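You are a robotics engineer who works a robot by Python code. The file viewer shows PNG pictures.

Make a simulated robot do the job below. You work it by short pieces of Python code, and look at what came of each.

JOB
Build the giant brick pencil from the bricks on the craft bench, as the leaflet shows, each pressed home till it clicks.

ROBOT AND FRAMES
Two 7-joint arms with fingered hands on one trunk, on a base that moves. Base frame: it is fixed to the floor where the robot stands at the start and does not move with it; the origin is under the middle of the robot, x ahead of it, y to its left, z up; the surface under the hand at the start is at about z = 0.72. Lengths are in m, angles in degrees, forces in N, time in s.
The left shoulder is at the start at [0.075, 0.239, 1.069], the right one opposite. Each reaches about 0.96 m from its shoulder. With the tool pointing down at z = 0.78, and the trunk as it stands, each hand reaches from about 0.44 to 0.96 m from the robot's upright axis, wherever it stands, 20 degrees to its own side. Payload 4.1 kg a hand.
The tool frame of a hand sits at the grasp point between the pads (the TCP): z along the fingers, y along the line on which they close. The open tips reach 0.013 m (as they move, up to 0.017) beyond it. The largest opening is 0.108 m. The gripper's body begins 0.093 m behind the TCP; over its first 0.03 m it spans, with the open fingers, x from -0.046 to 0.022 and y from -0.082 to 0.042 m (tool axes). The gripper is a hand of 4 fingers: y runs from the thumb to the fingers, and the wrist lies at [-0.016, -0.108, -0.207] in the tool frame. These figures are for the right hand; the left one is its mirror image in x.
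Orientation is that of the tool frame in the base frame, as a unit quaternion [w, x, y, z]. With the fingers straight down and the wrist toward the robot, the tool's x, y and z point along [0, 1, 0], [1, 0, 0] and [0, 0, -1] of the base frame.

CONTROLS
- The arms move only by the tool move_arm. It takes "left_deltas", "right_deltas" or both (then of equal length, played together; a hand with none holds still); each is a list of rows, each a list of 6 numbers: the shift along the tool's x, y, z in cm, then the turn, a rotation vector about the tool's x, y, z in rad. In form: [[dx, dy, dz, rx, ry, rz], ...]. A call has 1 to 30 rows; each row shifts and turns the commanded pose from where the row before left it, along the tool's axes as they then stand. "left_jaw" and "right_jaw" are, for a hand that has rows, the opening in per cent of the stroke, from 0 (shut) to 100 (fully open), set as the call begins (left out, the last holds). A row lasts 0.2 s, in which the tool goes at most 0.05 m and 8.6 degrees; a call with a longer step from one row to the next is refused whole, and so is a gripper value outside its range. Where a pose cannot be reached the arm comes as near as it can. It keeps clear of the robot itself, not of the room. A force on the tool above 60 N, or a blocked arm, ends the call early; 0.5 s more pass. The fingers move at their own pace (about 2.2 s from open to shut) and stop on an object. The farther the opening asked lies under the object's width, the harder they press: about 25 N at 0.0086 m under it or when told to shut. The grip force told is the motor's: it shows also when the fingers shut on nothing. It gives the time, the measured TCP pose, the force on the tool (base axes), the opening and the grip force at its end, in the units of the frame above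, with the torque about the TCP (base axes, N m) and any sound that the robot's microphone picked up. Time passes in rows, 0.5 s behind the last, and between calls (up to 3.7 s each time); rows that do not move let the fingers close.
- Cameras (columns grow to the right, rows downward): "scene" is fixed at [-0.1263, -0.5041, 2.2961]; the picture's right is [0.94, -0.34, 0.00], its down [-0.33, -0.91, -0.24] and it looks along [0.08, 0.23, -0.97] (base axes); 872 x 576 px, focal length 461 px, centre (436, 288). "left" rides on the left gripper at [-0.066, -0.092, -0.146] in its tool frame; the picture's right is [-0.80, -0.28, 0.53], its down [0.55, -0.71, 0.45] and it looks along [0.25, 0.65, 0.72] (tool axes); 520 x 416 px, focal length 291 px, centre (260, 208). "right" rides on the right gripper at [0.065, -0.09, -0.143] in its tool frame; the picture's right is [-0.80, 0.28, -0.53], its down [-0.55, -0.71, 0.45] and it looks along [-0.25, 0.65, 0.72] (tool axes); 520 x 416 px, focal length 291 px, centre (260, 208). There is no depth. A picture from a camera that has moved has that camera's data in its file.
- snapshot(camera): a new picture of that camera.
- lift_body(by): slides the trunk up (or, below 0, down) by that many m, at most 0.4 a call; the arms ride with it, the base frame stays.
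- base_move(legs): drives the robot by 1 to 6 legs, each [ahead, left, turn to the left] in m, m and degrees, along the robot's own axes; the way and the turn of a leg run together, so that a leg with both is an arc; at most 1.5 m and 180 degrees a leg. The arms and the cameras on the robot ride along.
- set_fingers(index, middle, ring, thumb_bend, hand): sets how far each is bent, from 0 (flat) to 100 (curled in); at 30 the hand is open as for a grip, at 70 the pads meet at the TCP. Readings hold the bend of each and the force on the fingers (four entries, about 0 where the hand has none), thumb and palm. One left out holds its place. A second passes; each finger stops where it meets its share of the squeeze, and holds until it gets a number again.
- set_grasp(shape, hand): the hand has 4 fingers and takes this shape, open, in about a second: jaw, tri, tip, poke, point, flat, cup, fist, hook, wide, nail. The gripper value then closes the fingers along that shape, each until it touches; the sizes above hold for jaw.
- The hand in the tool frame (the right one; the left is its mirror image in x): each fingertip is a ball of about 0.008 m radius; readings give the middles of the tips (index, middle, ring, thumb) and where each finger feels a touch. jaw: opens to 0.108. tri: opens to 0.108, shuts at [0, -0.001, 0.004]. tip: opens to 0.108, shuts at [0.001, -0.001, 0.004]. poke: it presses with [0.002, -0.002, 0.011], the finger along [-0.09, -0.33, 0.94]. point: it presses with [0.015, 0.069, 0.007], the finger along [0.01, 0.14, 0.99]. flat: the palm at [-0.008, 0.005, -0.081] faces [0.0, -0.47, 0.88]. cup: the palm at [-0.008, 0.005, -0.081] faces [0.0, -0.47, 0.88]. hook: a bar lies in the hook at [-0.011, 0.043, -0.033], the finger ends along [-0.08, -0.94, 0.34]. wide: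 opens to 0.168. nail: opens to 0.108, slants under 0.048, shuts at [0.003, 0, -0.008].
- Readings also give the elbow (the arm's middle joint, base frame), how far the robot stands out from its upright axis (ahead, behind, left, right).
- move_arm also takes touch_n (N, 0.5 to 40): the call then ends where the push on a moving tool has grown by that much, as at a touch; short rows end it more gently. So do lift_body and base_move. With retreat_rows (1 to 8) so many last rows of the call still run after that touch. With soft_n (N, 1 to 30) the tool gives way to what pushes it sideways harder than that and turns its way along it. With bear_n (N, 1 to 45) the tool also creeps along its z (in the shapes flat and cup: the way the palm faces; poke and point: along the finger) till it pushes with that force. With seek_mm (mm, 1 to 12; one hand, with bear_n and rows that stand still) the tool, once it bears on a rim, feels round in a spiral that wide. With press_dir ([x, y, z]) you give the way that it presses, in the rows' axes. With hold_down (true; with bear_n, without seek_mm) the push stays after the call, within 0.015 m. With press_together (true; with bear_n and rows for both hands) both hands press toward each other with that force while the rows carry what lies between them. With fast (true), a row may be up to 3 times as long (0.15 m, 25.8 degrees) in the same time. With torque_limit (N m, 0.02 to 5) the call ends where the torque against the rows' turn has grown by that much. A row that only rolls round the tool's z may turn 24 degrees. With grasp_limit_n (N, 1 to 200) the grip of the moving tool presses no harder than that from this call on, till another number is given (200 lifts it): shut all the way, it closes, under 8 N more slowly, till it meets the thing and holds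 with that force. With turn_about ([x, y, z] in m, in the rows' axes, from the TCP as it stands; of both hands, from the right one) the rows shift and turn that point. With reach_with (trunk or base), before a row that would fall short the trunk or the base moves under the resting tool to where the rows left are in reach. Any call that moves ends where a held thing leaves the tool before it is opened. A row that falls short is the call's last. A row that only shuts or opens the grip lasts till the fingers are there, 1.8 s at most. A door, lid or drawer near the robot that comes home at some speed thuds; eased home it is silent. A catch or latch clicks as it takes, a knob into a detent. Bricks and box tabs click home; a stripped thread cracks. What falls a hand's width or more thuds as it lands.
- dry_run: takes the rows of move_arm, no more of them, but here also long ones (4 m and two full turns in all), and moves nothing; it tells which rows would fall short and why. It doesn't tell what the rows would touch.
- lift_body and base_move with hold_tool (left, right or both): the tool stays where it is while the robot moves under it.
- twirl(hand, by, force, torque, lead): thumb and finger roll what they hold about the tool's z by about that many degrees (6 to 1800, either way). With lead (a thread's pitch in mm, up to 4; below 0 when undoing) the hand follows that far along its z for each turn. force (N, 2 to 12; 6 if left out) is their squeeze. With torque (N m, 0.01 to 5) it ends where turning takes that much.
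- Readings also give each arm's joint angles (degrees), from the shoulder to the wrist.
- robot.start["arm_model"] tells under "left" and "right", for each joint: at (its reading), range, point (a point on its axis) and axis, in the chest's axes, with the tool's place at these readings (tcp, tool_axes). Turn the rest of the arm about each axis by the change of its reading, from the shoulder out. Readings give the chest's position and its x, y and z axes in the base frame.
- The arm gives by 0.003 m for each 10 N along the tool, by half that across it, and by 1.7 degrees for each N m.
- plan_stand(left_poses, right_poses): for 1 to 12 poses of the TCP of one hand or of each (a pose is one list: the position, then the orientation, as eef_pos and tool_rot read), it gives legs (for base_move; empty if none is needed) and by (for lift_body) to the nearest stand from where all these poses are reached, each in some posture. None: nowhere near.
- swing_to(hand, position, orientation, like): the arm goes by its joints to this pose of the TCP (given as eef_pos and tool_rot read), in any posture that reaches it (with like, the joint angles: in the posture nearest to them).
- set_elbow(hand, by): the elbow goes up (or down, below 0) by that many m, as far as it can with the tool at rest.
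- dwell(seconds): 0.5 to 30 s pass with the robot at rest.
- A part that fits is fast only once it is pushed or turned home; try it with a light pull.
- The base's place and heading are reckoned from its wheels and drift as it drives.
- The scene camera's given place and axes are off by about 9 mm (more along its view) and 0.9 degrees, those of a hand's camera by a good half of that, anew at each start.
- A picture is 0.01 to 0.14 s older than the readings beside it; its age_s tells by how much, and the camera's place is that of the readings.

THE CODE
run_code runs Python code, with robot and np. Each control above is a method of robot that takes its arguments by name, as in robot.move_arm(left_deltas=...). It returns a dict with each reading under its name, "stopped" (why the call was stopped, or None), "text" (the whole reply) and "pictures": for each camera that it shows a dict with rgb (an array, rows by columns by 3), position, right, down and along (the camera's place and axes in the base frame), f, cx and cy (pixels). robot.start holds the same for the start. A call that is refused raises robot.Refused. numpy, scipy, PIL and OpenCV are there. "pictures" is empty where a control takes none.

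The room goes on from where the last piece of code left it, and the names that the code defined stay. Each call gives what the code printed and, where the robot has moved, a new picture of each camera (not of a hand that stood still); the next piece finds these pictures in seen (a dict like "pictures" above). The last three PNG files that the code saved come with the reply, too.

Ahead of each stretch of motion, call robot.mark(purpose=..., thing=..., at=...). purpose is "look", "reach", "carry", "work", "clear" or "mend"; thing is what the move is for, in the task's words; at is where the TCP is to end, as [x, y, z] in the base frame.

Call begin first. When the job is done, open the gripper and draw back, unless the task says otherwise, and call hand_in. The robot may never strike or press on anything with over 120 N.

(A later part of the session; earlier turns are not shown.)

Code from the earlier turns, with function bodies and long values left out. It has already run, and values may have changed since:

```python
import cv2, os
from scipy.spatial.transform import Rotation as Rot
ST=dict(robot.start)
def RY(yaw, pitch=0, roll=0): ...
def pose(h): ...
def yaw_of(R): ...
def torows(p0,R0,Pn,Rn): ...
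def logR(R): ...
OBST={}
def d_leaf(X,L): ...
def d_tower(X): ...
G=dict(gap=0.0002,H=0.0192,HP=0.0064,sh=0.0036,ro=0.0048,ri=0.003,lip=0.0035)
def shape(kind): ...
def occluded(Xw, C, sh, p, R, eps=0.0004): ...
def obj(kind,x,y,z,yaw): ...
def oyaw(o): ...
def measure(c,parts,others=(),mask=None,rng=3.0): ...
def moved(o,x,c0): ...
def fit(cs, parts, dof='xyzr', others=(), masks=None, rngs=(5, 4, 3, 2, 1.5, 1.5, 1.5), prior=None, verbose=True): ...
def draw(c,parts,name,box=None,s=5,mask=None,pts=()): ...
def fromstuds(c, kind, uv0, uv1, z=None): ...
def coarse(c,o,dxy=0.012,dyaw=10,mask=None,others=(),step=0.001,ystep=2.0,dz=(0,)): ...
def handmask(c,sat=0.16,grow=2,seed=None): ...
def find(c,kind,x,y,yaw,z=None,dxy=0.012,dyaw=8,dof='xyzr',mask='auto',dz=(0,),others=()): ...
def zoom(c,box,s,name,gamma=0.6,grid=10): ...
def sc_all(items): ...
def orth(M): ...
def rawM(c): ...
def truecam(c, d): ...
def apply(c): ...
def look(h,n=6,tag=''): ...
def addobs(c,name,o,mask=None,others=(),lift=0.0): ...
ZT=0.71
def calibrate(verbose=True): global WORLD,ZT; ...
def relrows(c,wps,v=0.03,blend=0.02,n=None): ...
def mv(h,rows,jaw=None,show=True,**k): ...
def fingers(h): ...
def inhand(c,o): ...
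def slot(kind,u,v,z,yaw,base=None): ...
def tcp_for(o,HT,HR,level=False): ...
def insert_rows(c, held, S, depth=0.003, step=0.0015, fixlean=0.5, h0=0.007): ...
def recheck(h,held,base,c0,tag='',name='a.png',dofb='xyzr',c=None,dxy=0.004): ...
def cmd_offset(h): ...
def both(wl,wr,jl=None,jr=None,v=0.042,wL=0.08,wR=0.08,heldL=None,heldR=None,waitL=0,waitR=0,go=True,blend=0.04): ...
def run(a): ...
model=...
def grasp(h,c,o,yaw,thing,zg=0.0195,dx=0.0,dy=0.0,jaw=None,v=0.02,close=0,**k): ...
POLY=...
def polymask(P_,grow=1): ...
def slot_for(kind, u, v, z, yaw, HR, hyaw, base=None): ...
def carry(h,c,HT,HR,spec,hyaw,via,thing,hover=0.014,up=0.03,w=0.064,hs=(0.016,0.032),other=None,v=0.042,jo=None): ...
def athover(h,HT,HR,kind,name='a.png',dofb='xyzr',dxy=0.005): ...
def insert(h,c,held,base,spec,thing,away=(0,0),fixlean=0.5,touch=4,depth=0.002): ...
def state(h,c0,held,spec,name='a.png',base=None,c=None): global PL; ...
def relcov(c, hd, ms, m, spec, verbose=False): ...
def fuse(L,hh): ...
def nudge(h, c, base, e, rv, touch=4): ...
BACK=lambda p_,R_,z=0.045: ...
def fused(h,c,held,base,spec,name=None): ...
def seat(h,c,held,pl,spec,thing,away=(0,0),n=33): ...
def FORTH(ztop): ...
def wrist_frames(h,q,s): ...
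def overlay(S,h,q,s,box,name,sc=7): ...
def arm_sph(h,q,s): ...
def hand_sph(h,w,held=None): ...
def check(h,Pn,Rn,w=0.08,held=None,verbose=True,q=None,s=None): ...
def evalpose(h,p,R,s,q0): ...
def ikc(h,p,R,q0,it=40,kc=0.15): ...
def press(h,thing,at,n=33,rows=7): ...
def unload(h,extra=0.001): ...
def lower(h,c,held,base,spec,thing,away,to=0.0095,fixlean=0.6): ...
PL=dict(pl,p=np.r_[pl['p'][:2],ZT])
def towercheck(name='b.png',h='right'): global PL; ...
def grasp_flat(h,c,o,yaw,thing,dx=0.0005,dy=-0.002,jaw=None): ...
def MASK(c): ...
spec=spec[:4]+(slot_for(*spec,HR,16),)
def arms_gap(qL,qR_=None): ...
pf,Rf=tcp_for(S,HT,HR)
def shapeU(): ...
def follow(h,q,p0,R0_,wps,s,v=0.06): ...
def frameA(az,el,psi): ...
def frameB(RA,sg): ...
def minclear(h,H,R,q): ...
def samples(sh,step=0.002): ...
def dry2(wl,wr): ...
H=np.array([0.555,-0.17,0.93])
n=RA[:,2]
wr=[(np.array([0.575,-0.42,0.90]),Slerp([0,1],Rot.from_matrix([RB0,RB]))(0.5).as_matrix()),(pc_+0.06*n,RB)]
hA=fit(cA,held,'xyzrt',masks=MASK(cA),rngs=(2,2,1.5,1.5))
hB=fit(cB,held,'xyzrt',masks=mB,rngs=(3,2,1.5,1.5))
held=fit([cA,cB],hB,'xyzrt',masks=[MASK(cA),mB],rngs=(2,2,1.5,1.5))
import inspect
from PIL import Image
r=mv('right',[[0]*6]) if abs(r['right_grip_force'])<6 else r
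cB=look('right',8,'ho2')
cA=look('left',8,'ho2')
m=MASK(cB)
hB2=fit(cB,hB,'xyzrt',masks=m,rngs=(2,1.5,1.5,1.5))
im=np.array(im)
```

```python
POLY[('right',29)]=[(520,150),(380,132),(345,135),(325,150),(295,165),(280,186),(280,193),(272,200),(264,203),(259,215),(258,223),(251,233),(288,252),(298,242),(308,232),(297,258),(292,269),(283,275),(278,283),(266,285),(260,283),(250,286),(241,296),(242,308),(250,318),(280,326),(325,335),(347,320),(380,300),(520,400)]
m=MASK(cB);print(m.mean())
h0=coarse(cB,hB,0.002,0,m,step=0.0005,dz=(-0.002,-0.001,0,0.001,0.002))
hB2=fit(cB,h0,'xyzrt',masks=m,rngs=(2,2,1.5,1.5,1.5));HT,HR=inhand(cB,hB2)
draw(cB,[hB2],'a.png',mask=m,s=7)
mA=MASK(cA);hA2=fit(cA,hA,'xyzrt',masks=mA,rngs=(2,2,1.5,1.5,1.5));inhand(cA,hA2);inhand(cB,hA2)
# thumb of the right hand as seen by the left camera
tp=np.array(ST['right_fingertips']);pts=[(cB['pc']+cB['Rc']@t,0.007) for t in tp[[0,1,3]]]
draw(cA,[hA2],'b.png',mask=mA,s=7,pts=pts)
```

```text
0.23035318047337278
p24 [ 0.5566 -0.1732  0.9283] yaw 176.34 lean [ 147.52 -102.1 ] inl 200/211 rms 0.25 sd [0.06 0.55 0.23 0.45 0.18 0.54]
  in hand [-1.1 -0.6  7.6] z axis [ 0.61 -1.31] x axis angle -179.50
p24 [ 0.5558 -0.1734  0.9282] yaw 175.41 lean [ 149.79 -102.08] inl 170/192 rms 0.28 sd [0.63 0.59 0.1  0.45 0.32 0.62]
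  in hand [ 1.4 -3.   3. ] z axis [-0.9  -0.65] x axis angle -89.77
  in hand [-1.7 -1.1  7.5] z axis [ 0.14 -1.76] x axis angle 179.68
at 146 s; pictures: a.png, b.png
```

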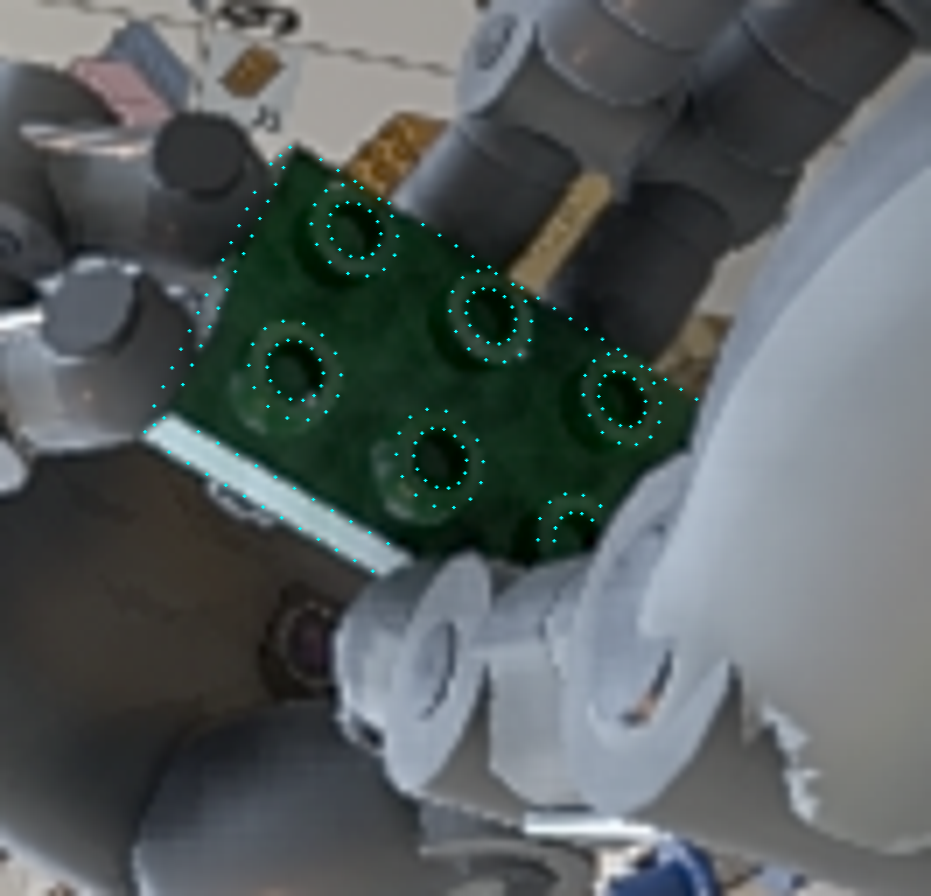

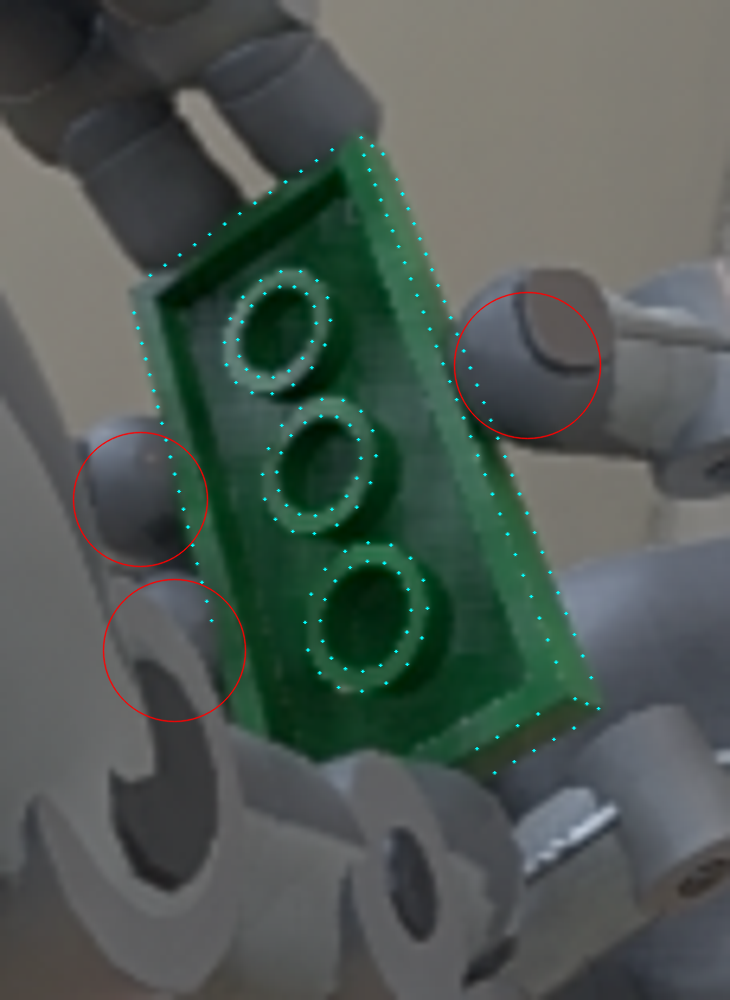

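```python
UNDER=False
pL,RL=pose('left')
wl=[(pL-0.055*RL[:,2],RL),(np.array([0.52,0.03,0.915]),RY(-73)),(np.array([0.462,0.19,0.925]),RY(-75))]
a,good=both(wl,None,jl=74,waitL=3,wL=0.08,blend=0.03)
print(good)
if good:
    robot.mark(purpose='clear',thing='green plate',at=[0.462,0.19,0.925]);r=run(a);fingers('right')
    cB=look('right',8,'ho3');m=MASK(cB)
    h0=dict(kind='p24',p=cB['pc']+cB['Rc']@HT,R=cB['Rc']@HR)
    hB2=fit(cB,h0,'xyzrt',masks=m,rngs=(3,2,2,1.5,1.5,1.5));HT,HR=inhand(cB,hB2);draw(cB,[hB2],'a.png',mask=m,s=7)
```

```text
left rows 19 margin (4, 15) q [ -0.  93. -18. 137. 101. -44. -39.] {'arm-pencil': (0.057, 4, 0)}
rows 22 dry: every row is in reach
True
left t 153.1 p [0.4614 0.1893 0.9248] yaw -75.1 tilt [-0.2  0.1] F [-0.6, 0.5, 0.1] M [-0.01, -0.02, 0.0] w 0.0798 g 0.1 stop None ["left joints allow a turn about the tool's z of: [160.0, -20.0]"]
   q [2.1, 94.7, -22.3, 138.2, 100.9, -41.0, -38.8] elbow [0.1785, 0.4707, 1.2631] chest [0.0777, -0.1483, 1.2388]
    {'bend': [61.0, 60.0, 100.0, 59.0], 'finger forces': [5.3, 5.7, 0.1, 0.1, 11.0, 0.0], 'fingertips': [[0.0101, 0.0201, 0.004], [-0.0088, 0.02, 0.005], [-0.0271, -0.005, -0.0711], [-0.0014, -0.0228, 0.0025]], 'touch': [[0.0103, 0.0152, 0.0038], [-0.0093, 0.015, 0.0057], None, [-0.0011, -0.0165, 0.0027]]}
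p24 [ 0.5562 -0.1723  0.9286] yaw 172.76 lean [ 155.61 -104.66] inl 196/204 rms 0.22 sd [0.06 0.56 0.24 0.47 0.19 0.53]
  in hand [-0.9 -1.1  7.5] z axis [-1.96 -0.18] x axis angle 179.79
at 153 s; pictures: scene, left, a.png
```

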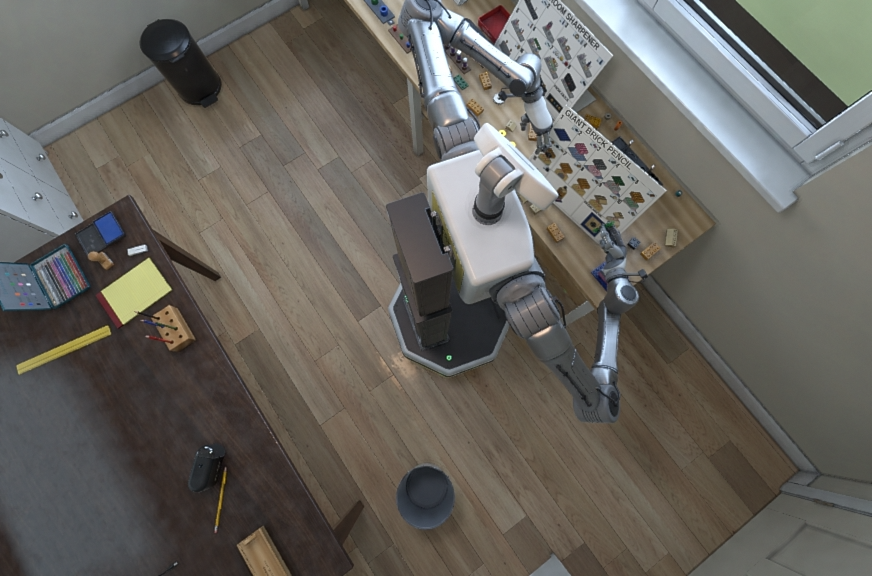

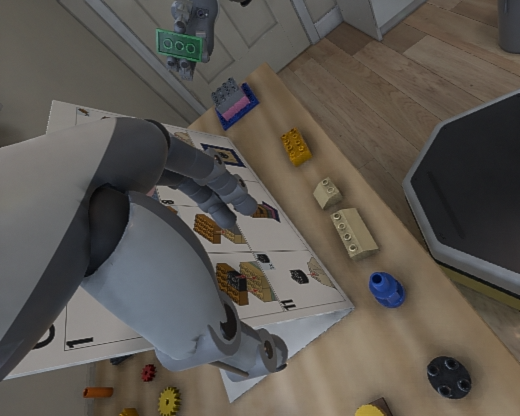

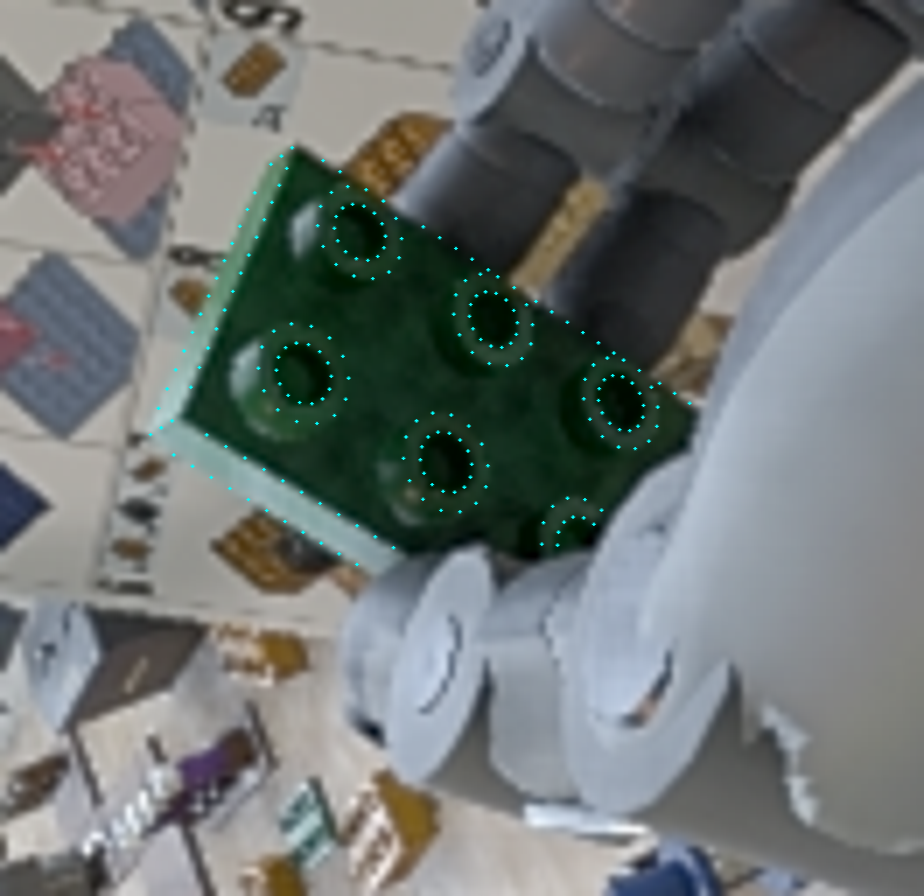

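```python
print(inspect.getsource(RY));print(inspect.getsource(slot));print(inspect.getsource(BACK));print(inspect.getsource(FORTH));print(OBST);print({k:(v['p'].round(3),round(oyaw(v))) for k,v in WORLD.items()} if isinstance(WORLD,dict) else WORLD)
spec=('p24',0.016,0,0.0448,90);spec=spec[:4]+(slot_for(*spec,HR,16.5),)
def tilted(spec,base=None,th=8,eng=0.001):
    base=PL if base is None else base
    S=slot(*spec,base);ax=base['R'][:,1];Q=Rot.from_rotvec(ax*np.radians(th)).as_matrix()
    piv=S['p']+base['R'][:,0]*0.0145
    return dict(S,p=piv+Q@(S['p']-piv)+[0,0,G['sh']-eng],R=Q@S['R'])
St=tilted(spec);pf,Rf=tcp_for(St,HT,HR);print(pf,yaw_of(Rf),Rf[:,2])
pR,RR=pose('right')
wr=[(pR-0.03*RR[:,2],RR),(pf+[0,0,0.075],Rf),(pf+[0,0,0.014],Rf)]
wl=[(np.array([0.43,0.36,0.90]),RY(-70)),(np.array([0.382,0.60,ZT+0.11]),RY(16))]
a,good=both(wl,wr,wL=0.08,wR=0.03,heldR=(0.032,0.016),v=0.04);print(good)
```

```text
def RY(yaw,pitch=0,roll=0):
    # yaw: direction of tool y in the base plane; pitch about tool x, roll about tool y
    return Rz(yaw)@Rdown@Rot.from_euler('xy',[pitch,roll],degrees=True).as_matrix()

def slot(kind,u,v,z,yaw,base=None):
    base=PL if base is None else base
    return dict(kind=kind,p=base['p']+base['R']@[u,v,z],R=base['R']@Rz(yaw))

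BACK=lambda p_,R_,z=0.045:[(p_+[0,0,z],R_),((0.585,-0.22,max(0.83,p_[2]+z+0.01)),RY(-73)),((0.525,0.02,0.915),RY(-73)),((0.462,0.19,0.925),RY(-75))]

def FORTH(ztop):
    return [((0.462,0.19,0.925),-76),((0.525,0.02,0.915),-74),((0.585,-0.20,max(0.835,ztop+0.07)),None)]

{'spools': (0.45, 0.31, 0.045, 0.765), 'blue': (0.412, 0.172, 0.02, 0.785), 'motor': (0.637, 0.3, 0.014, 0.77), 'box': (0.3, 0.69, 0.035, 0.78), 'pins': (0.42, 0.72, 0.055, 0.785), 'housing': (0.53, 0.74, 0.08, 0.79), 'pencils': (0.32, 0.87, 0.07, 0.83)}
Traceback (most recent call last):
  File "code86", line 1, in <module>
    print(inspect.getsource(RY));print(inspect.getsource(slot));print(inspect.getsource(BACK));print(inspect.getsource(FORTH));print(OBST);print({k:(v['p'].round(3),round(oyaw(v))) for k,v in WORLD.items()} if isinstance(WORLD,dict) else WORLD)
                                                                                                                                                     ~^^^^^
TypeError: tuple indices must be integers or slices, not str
at 153 s; pictures: none, as the robot has not moved
```

```python
print(WORLD)
spec=('p24',0.016,0,0.0448,90);spec=spec[:4]+(slot_for(*spec,HR,16.5),)
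def tilted(spec,base=None,th=8,eng=0.001):
    base=PL if base is None else base
    S=slot(*spec,base);ax=base['R'][:,1];Q=Rot.from_rotvec(ax*np.radians(th)).as_matrix()
    piv=S['p']+base['R'][:,0]*0.0145
    return dict(S,p=piv+Q@(S['p']-piv)+[0,0,G['sh']-eng],R=Q@S['R'])
St=tilted(spec);pf,Rf=tcp_for(St,HT,HR);print(pf,yaw_of(Rf),Rf[:,2])
pR,RR=pose('right')
wr=[(pR-0.03*RR[:,2],RR),(pf+[0,0,0.075],Rf),(pf+[0,0,0.014],Rf)]
wl=[(np.array([0.43,0.36,0.90]),RY(-70)),(np.array([0.382,0.60,ZT+0.11]),RY(16))]
a,good=both(wl,wr,wL=0.08,wR=0.03,heldR=(0.032,0.016),v=0.04);print(good)
```

```text
{'green1': (np.float64(0.4757), np.float64(0.4195), np.float64(25.8)), 'oA': (np.float64(0.4801), np.float64(-0.0898), np.float64(100.5)), 'oB': (np.float64(0.7725210150083752), np.float64(-0.26821171744582695), np.float64(19.575062731523648)), 'oC': (np.float64(0.5628414530225962), np.float64(0.3125892969303988), np.float64(62.76885588439784)), 'oG': (np.float64(0.794), np.float64(0.2819), np.float64(-42.8)), 'pink1': (np.float64(0.5173), np.float64(-0.1749), np.float64(106.9)), 'pink2': (np.float64(0.5845), np.float64(0.4058), np.float64(1.8)), 'plate': (np.float64(0.604), np.float64(-0.3011), np.float64(15.7)), 's2a': (np.float64(0.45021226806365006), np.float64(0.02177367158200031), np.float64(104.82353597180989)), 's4a': (np.float64(0.4283928215888282), np.float64(0.0915243890703431), np.float64(-79.64726028868944)), 'blk': (np.float64(0.7298572689539414), np.float64(-0.2215475733051848), np.float64(29.748905970379152)), 'gray2': (np.float64(0.8843149956552305), np.float64(-0.1526299855232894), np.float64(23.175737716274703)), 's4b': (np.float64(0.8696712822600411), np.float64(-0.24782058031994073), np.float64(-123.20807525077944)), 'rnd': (np.float64(0.38470137917977876), np.float64(0.2522373196941054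), np.float64(10.42257525381368)), 'oD': (np.float64(0.3911123744861015), np.float64(0.4901468600664158), np.float64(112.45181261342638)), 's2b': (np.float64(0.4939809404261932), np.float64(0.365453933994094), np.float64(36.55768458230577)), 'green2': (np.float64(0.3819413486164024), np.float64(0.6193866001625743), np.float64(106.21867229030588)), 'oE': (0.476, 0.587, 87)}
[ 0.61806052 -0.29475162  0.7782379 ] 15.48410136444002 [-0.12772925 -0.07135404 -0.98923902]
left rows 19 margin (-16, 16) q [  68.  109. -136.  102.  112.   14.   -2.] {'hand-pins': (0.05, 18, 5)}
right rows 20 margin (26, 0) q [  63.   52.  -84.  105. -136.   57. -114.] {'hand-tower': (0.001, 19, 31)}
rows 20 dry: every row is in reach
True
at 153 s; pictures: scene
```

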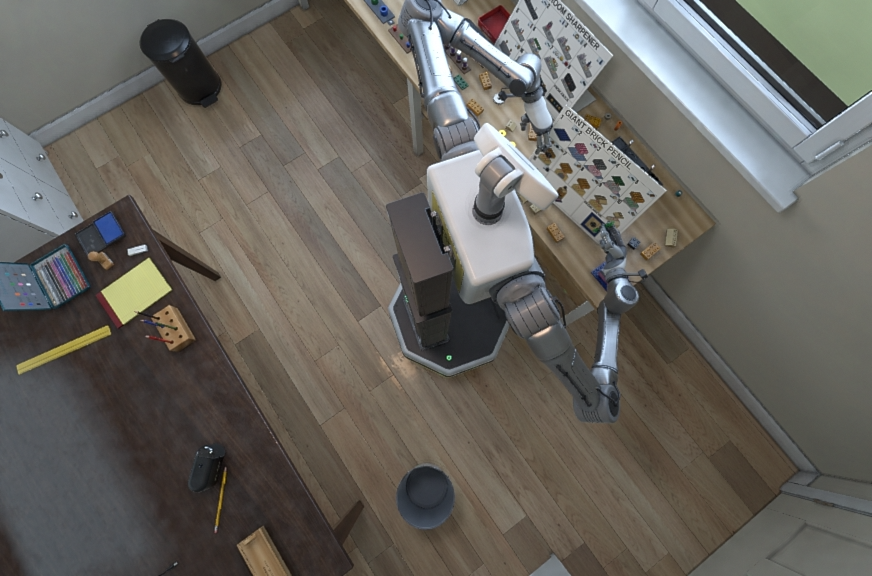

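```python
a,good=both(None,wr,wR=0.03,heldR=(0.032,0.016),v=0.04)
robot.mark(purpose='carry',thing='green plate',at=list(pf));r=run(a);fingers('right')
c,held,pl=athover('right',HT,HR,'p24')
```

```text
right rows 20 margin (26, 0) q [  63.   52.  -84.  105. -136.   57. -114.] {'hand-tower': (0.001, 19, 31)}
rows 20 dry: every row is in reach
right t 158.3 p [ 0.6195 -0.2957  0.7925] yaw 15.6 tilt [ 8.3 -2. ] F [-1.1, 0.3, -0.9] M [-0.01, -0.02, -0.01] w 0.0273 g 12.0 stop None ["right joints allow a turn about the tool's z of: [350.0, -100.0]"]
   q [76.2, 49.7, -101.6, 104.7, -136.0, 49.0, -101.9] elbow [0.4932, -0.581, 1.2244] chest [0.0782, -0.1464, 1.239]
    {'bend': [61.0, 61.0, 100.0, 59.0], 'finger forces': [5.2, 6.3, 0.1, 0.1, 11.4, 0.0], 'fingertips': [[0.0101, 0.0201, 0.004], [-0.009, 0.0204, 0.0034], [-0.0271, -0.005, -0.0711], [-0.0014, -0.0228, 0.0025]], 'touch': [[0.0107, 0.0147, 0.0038], [-0.0091, 0.0153, 0.0033], None, [-0.001, -0.0174, 0.0035]]}
p24 [ 0.6172 -0.2974  0.7851] yaw -74.20 lean [7.38 3.97] inl 202/218 rms 0.22 sd [0.3  0.15 0.54 0.5  0.44 0.21]
  in hand [-1.  -1.1  7.8] z axis [-0.16 -0.1 ] x axis angle -179.96
p66 [ 0.6004 -0.2988  0.722 ] yaw 15.96 lean [0. 0.] inl 887/1049 rms 0.30 sd [0.04 0.05 0.16 0.04]
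  rel to base mm [16.5 -3.2 63. ] yaw -90.16 pc [ 0.6189 -0.2956  0.7926]
at 158 s; pictures: scene, right, a.png
```

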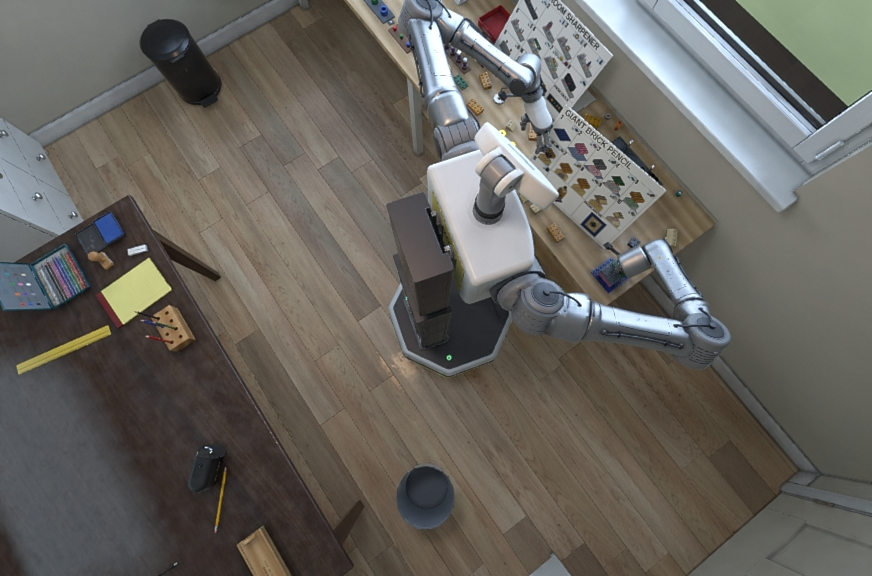

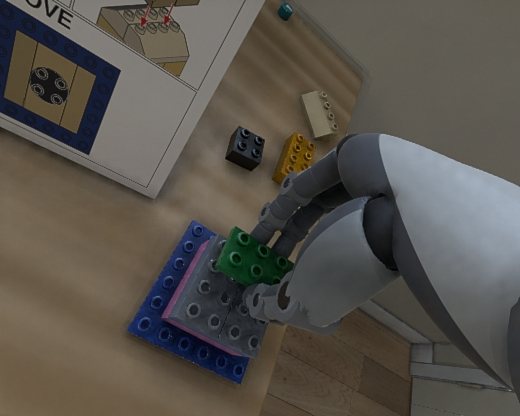

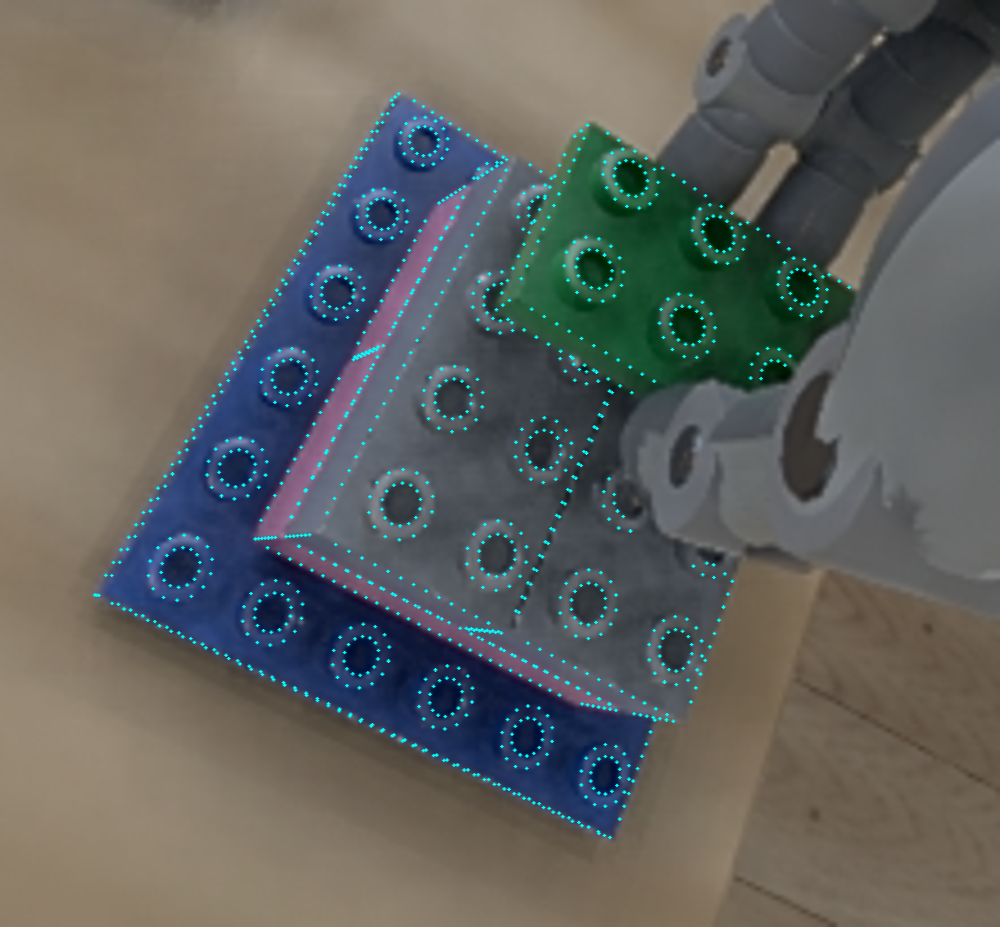

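```python
St=tilted(spec,pl);dR=St['R']@held['R'].T;rv=logR(dR);print(np.degrees(rv));rv[:2]*=0.8;dR=Rot.from_rotvec(rv).as_matrix()
R=dR@c['Rc'];p=St['p']-dR@(held['p']-c['pc']);hh=held['p'][2]-St['p'][2];print((St['p']-held['p'])*1e3)
Pn=[p+[0,0,z] for z in (hh-0.003,0.007,0.0045,0.003,0.002,0.001,0.0,-0.001)]
robot.mark(purpose='carry',thing='green plate',at=list(p))
r=mv('right',torows(c['pc'],c['Rc'],Pn,[R]*len(Pn)),touch_n=2);fingers('right')
c,held,pl,e,rv=state('right',c,held,spec,base=pl)
St=tilted(spec,pl);print('off tilted target',(pl['R'].T@(held['p']-St['p'])*1e3).round(2))
```

```text
[1.7769185  0.33527233 0.16254564]
[ -1.25875472   2.97612177 -12.83004645]
right t 160.4 p [ 0.6163 -0.2943  0.7776] yaw 15.7 tilt [ 8.  -0.8] F [0.2, 0.1, -0.8] M [-0.03, -0.03, 0.0] w 0.0274 g 12.6 stop None ["right joints allow a turn about the tool's z of: [350.0, -100.0]"]
   q [74.3, 49.3, -101.4, 103.8, -137.7, 47.5, -101.1] elbow [0.4913, -0.5789, 1.2115] chest [0.0783, -0.1463, 1.239]
    {'bend': [61.0, 61.0, 100.0, 59.0], 'finger forces': [5.3, 6.2, 0.1, 0.1, 11.5, 0.1], 'fingertips': [[0.0101, 0.0201, 0.004], [-0.009, 0.0204, 0.0034], [-0.0271, -0.005, -0.0711], [-0.0014, -0.0228, 0.0025]], 'touch': [[0.0095, 0.0146, 0.0034], [-0.0094, 0.0144, 0.0041], None, [-0.001, -0.017, 0.0032]]}
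p24 [ 0.6146 -0.2958  0.7712] yaw -74.19 lean [7.71 2.74] inl 196/213 rms 0.22 sd [0.31 0.14 0.57 0.5  0.45 0.22]
  in hand [-1.1 -1.   7.9] z axis [-0.2   0.06] x axis angle -180.00
p66 [ 0.5999 -0.2996  0.7216] yaw 15.86 lean [0. 0.] inl 795/950 rms 0.31 sd [0.04 0.05 0.15 0.04]
  off slot mm [-0.8 -0.4  4.9] deg [-0.5  8.2 -0.1] pc [ 0.6163 -0.2941  0.7789]
off tilted target [-0.94 -0.37 -0.56]
at 160 s; pictures: scene, right, a.png
```

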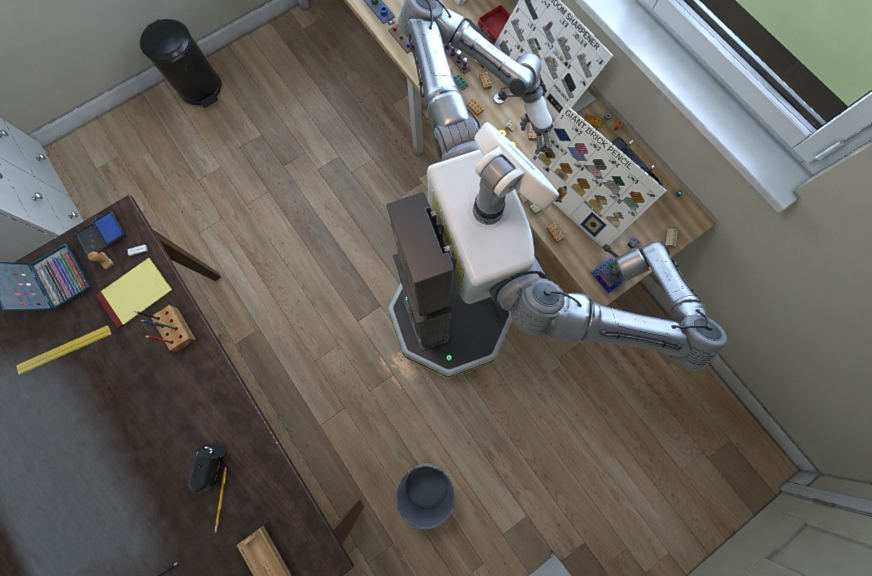

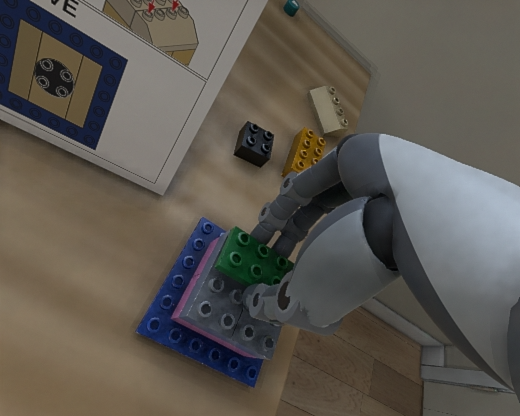

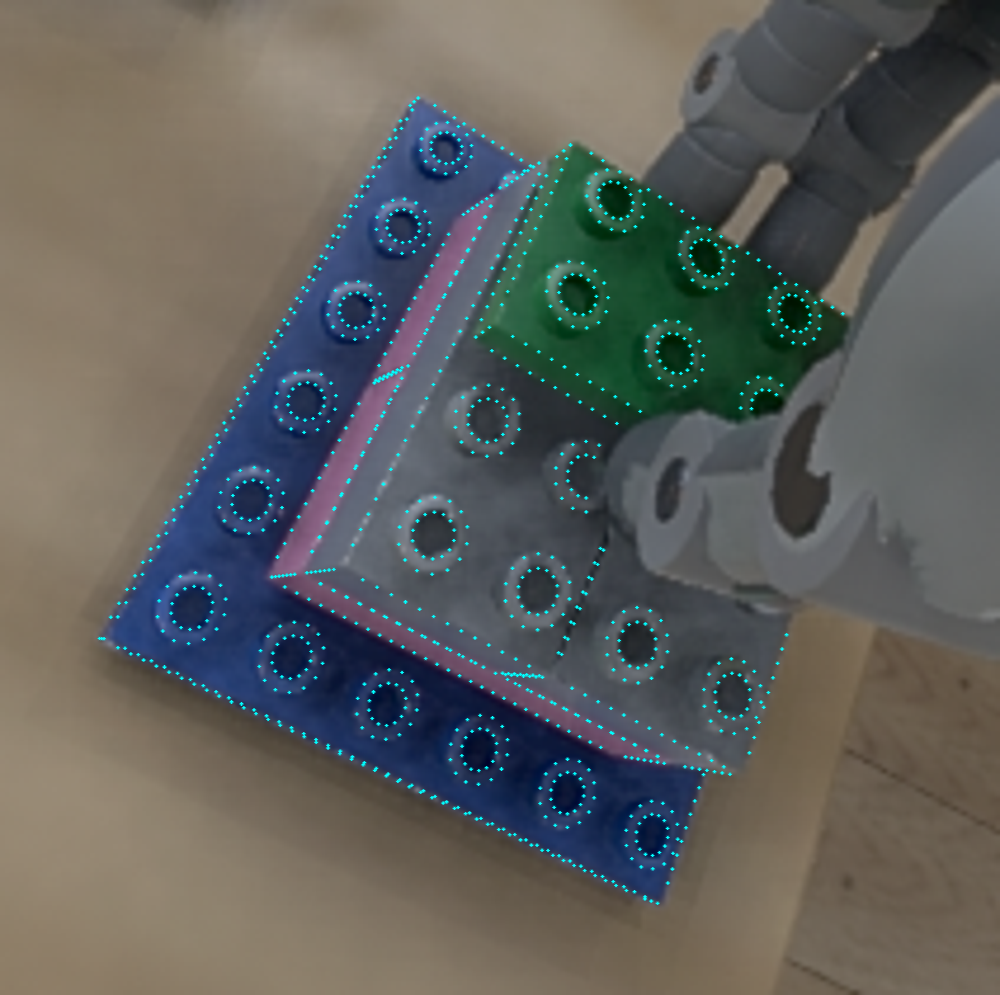

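```python
d=pl['R']@np.array([0.0008,0.00035,0]);Pn=[c['pc']+d+[0,0,z] for z in (0.0,-0.0007,-0.0014,-0.0021,-0.0028,-0.0035)]
r=mv('right',torows(c['pc'],c['Rc'],Pn,[c['Rc']]*len(Pn)),touch_n=2);fingers('right')
c,held,pl,e,rv=state('right',c,held,spec,base=pl)
St=tilted(spec,pl);print('off tilted target',(pl['R'].T@(held['p']-St['p'])*1e3).round(2),cmd_offset('right'))
```

```text
right t 161.9 p [ 0.6173 -0.292   0.7782] yaw 15.7 tilt [ 8.  -0.8] F [0.0, 0.2, 0.4] M [0.0, 0.0, -0.02] w 0.0274 g 11.7 stop stopped in row 5 (right hand): the force on the tool changed by as much as was asked; the commanded pose now lies on the row's line, as far along as the tool got ["right joints allow a turn about the tool's z of: [330.0, -100.0]", "stopped in row 5 (right hand): the force on the tool changed by as much as was asked; the commanded pose now lies on the row's line, as far along as the tool got"]
   q [74.3, 49.1, -101.3, 103.6, -137.6, 47.5, -101.2] elbow [0.4927, -0.5806, 1.2141] chest [0.0783, -0.1463, 1.239]
    {'bend': [61.0, 61.0, 100.0, 59.0], 'finger forces': [5.4, 6.2, 0.0, 0.1, 11.5, 0.0], 'fingertips': [[0.0101, 0.0201, 0.004], [-0.009, 0.0204, 0.0034], [-0.0271, -0.005, -0.0711], [-0.0014, -0.0228, 0.0025]], 'touch': [[0.0108, 0.0155, 0.0039], [-0.0088, 0.0152, 0.0048], None, [-0.0007, -0.0169, 0.0023]]}
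p24 [ 0.6163 -0.294   0.7715] yaw -74.06 lean [7.61 2.85] inl 196/217 rms 0.22 sd [0.32 0.14 0.55 0.49 0.45 0.21]
  in hand [-1.  -1.1  7.6] z axis [-0.07  0.14] x axis angle 179.92
p66 [ 0.6008 -0.2989  0.7221] yaw 15.88 lean [0. 0.] inl 817/963 rms 0.29 sd [0.04 0.05 0.15 0.04]
  off slot mm [0.2 0.5 4.6] deg [-0.6  8.1  0. ] pc [ 0.618  -0.2924  0.7789]
off tilted target [ 0.09  0.5  -0.8 ] [ 0.00054847 -0.00054344 -0.00074508]
at 162 s; pictures: scene, a.png
```

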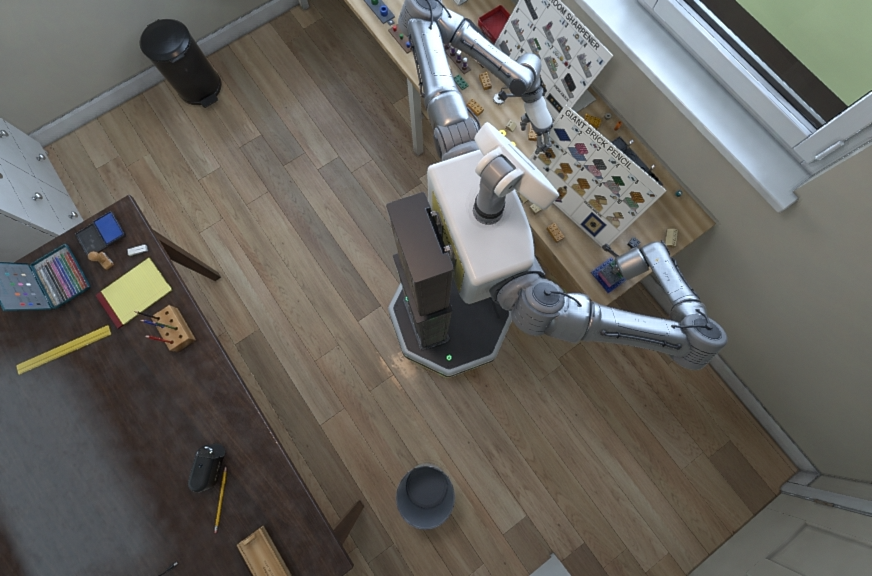

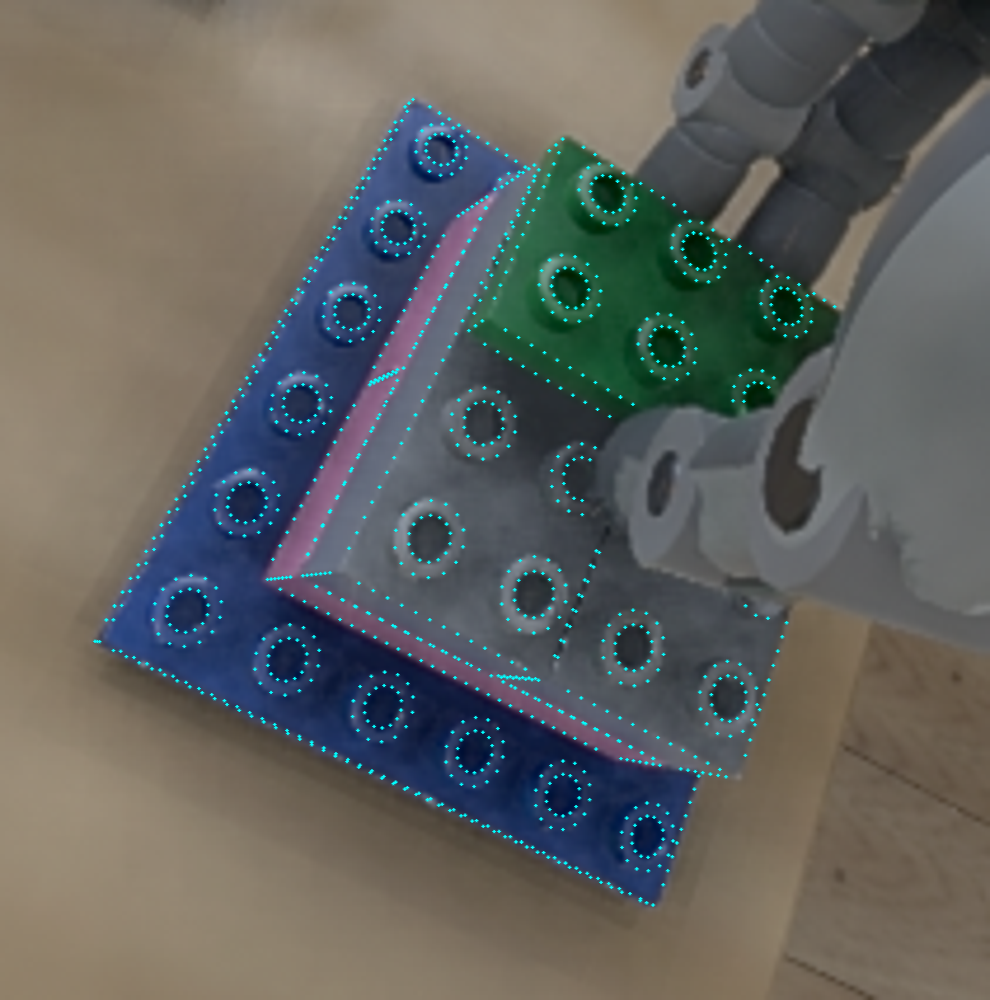

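```python
S=slot(*spec,pl);Rl=RY(oyaw(pl));top=S['p']+[0,0,0.0032+0.0064+0.0044+0.0125+0.010]
robot.mark(purpose='clear',thing='green plate',at=list(top))
rows=[[0.]*6]*3+relrows(c,[(c['pc']+[0,0,0.012],c['Rc']),(top,Rl)],v=0.012,blend=0.008)
r=mv('right',rows,jaw=40);fingers('right')
def freestate(h,spec,base,name='a.png',dz=0.0035,mask='auto'):
    c=look(h,8,'free');m=MASK(c) if isinstance(mask,str) else mask
    S=slot(*spec,base);hd=dict(S,p=S['p']+[0,0,dz])
    ms=coarse(c,model(base),0.004,2,m,[hd],step=0.001,ystep=1);ms=fit(c,ms,'xyzr',others=[hd],masks=m,rngs=(2,1.5,1.5,1.5))
    S=slot(*spec,ms[0]);hd=coarse(c,dict(S,p=S['p']+[0,0,dz]),0.005,6,m,step=0.0005,ystep=1);hd=fit(c,hd,'xyzrt',masks=m,others=ms[-3:],rngs=(2,2,1.5,1.5,1.5))
    e=ms[0]['R'].T@(hd['p']-S['p'])*1e3;rv=np.degrees(ms[0]['R'].T@logR(hd['R']@S['R'].T));print('  off slot mm',e.round(1),'deg',rv.round(1),'pc',c['pc'].round(4))
    if name:draw(c,[hd]+ms,name,mask=m,s=6)
    return c,hd,ms[0],e,rv
m_=polymask(POLY[('right',29)],3)|polymask(POLY[('right',55)],2)
c,held,pl,e,rv=freestate('right',spec,pl,mask=m_)
```

```text
right t 165.4 p [ 0.6155 -0.2944  0.8025] yaw 15.8 tilt [0.3 0.2] F [-0.1, 0.0, 0.5] M [0.0, 0.02, -0.06] w 0.0428 g 0.0 stop None ["right joints allow a turn about the tool's z of: [350.0, -110.0]"]
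   q [71.9, 53.4, -97.4, 112.2, -149.6, 51.5, -93.9] elbow [0.4751, -0.6022, 1.212] chest [0.0781, -0.1465, 1.239]
    {'bend': [54.0, 54.0, 95.0, 53.0], 'finger forces': [0.0, 0.0, 0.0, 0.0, 0.0, 0.1], 'fingertips': [[0.0087, 0.0289, 0.0046], [-0.0092, 0.0289, 0.0052], [-0.0269, -0.0073, -0.0602], [-0.0022, -0.03, 0.0033]], 'touch': [[0.0108, 0.0155, 0.0039], [-0.0088, 0.0152, 0.0048], None, [-0.0007, -0.0169, 0.0023]]}
p66 [ 0.5994 -0.2989  0.7221] yaw 15.82 lean [0. 0.] inl 800/951 rms 0.32 sd [0.06 0.05 0.18 0.05]
p24 [ 0.6155 -0.2947  0.7693] yaw -74.46 lean [1.09 0.71] inl 204/221 rms 0.22 sd [0.43 0.15 0.69 0.56 0.5  0.26]
  off slot mm [ 0.7 -0.3  2.4] deg [-0.4  1.2 -0.3] pc [ 0.6159 -0.2948  0.8032]
at 165 s; pictures: scene, right, a.png
```

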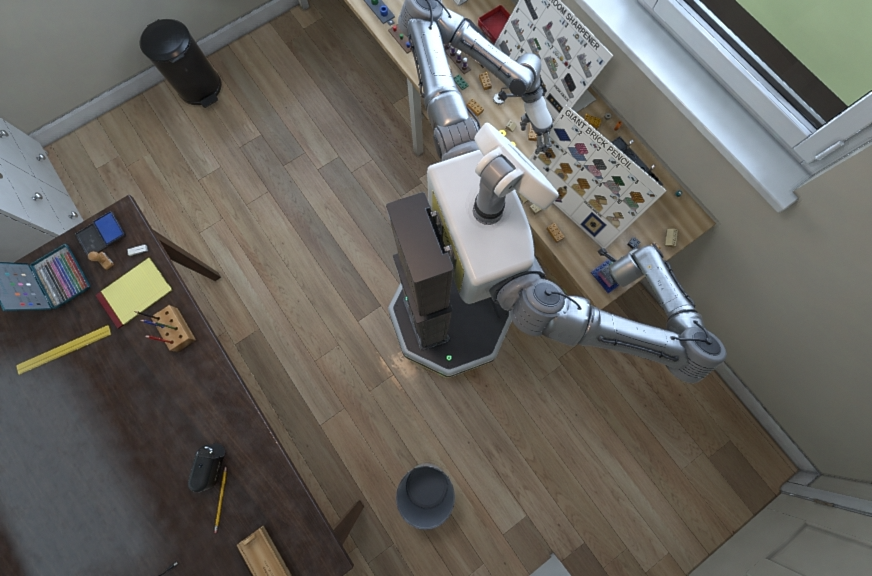

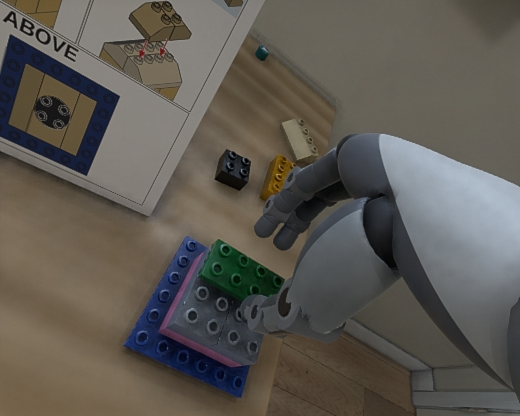

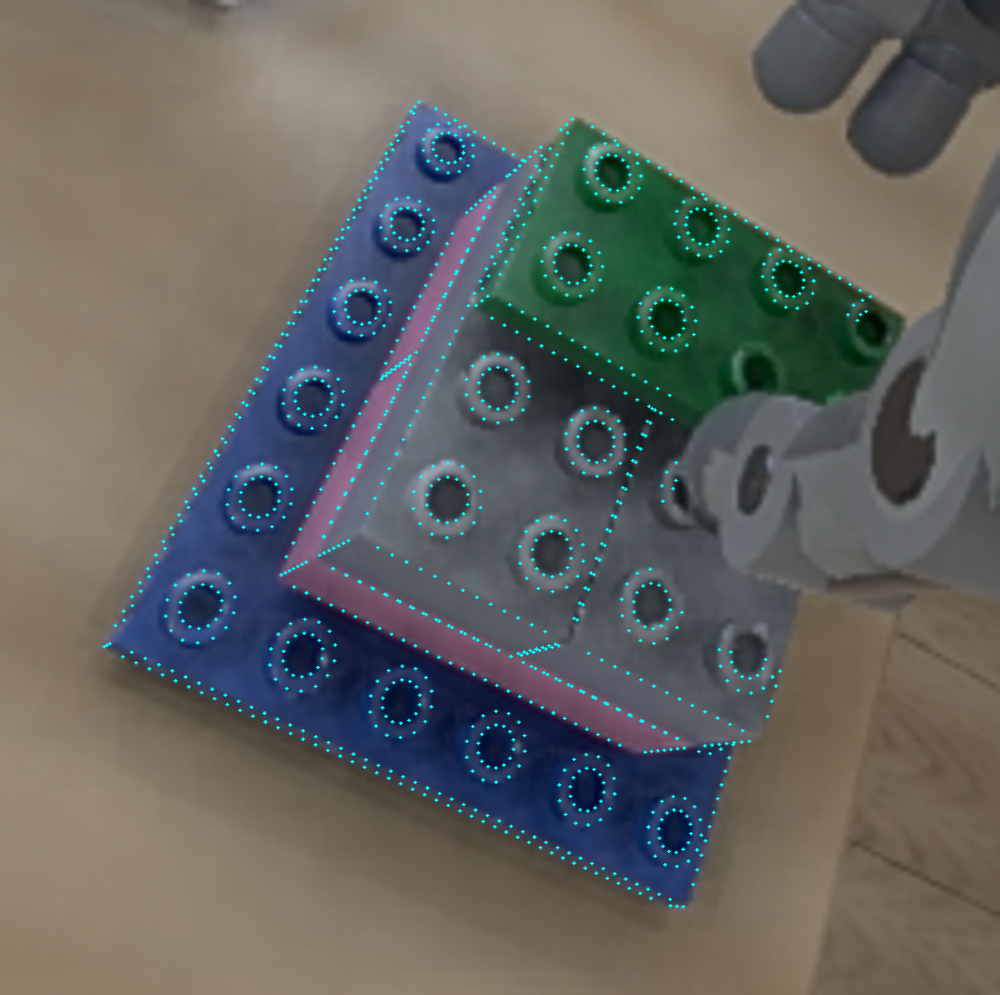

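```python
S=slot(*spec,pl);g=S['p']+[0,0,0.003+0.0064+0.0044+0.0125]-pl['R'][:,0]*0.0015;print(c['pc']-g)
robot.mark(purpose='work',thing='green plate',at=list(g))
hh=c['pc'][2]-g[2];Pn=[g+[0,0,z] for z in np.r_[np.linspace(hh-0.001,0.003,5),0.001,-0.001,-0.003,-0.005]]
r=mv('right',torows(c['pc'],c['Rc'],Pn,[c['Rc']]*len(Pn)),jaw=0,grasp_limit_n=200,touch_n=4);fingers('right')
c1=look('right',4);zoom(c1,(130,170,330,400),4,'b.png',grid=0);print(c1['pc']-g)
if r['stopped'] and r['right_gripper_width']<0.006:
    clk=press('right','green plate',g,33);print('click',clk)
    c1=look('right',4);zoom(c1,(130,170,330,400),4,'a.png',grid=0);print(c1['pc']-g)
```

```text
[0.00255499 0.00020349 0.00997879]
right t 167.8 p [ 0.6129 -0.2959  0.7925] yaw 15.8 tilt [0.3 0.2] F [-0.4, 0.7, 3.5] M [0.05, -0.01, 0.03] w 0.0 g 24.5 stop stopped in row 9 (right hand): the force on the tool changed by as much as was asked; the commanded pose now lies on the row's line, as far along as the tool got ["right joints allow a turn about the tool's z of: [350.0, -110.0]", "stopped in row 9 (right hand): the force on the tool changed by as much as was asked; the commanded pose now lies on the row's line, as far along as the tool got"]
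   q [70.6, 52.8, -97.4, 111.7, -151.1, 51.5, -93.5] elbow [0.4743, -0.603, 1.2057] chest [0.0779, -0.1464, 1.239]
    {'bend': [68.0, 75.0, 99.0, 72.0], 'finger forces': [0.0, 0.0, 0.1, 0.0, 0.0, 0.1], 'fingertips': [[0.0061, 0.0065, 0.0051], [-0.0108, -0.0064, -0.0011], [-0.0273, -0.0072, -0.0658], [0.0019, -0.0012, 0.001]], 'touch': [[0.0108, 0.0155, 0.0039], [-0.0088, 0.0152, 0.0048], None, [-0.0007, -0.0169, 0.0023]]}
[ 0.0009587  -0.00051601  0.00060447]
right t 169.7 p [ 0.6128 -0.2921  0.7839] yaw 15.9 tilt [-0.4  0.8] F [-3.8, -0.1, 31.2] M [0.33, -0.07, 0.03] w 0.0 g 21.7 stop None ["right joints allow a turn about the tool's z of: [360.0, -110.0]", 'heard: click']
   q [69.2, 52.2, -97.1, 110.4, -152.8, 50.2, -93.0] elbow [0.4724, -0.6055, 1.1946] chest [0.0742, -0.1461, 1.2392]
    {'bend': [70.0, 75.0, 100.0, 74.0], 'finger forces': [0.0, 0.0, 0.0, 0.1, 0.0, 0.0], 'fingertips': [[0.0108, 0.0021, 0.0036], [-0.0104, -0.0071, -0.0024], [-0.0272, -0.0059, -0.0669], [0.0031, 0.0036, -0.0018]], 'touch': [[0.0108, 0.0155, 0.0039], [-0.0088, 0.0152, 0.0048], None, [-0.0007, -0.0169, 0.0023]]}
click True
[-0.00051395  0.00349032 -0.00886547]
at 170 s; pictures: scene, right, b.png, a.png
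```

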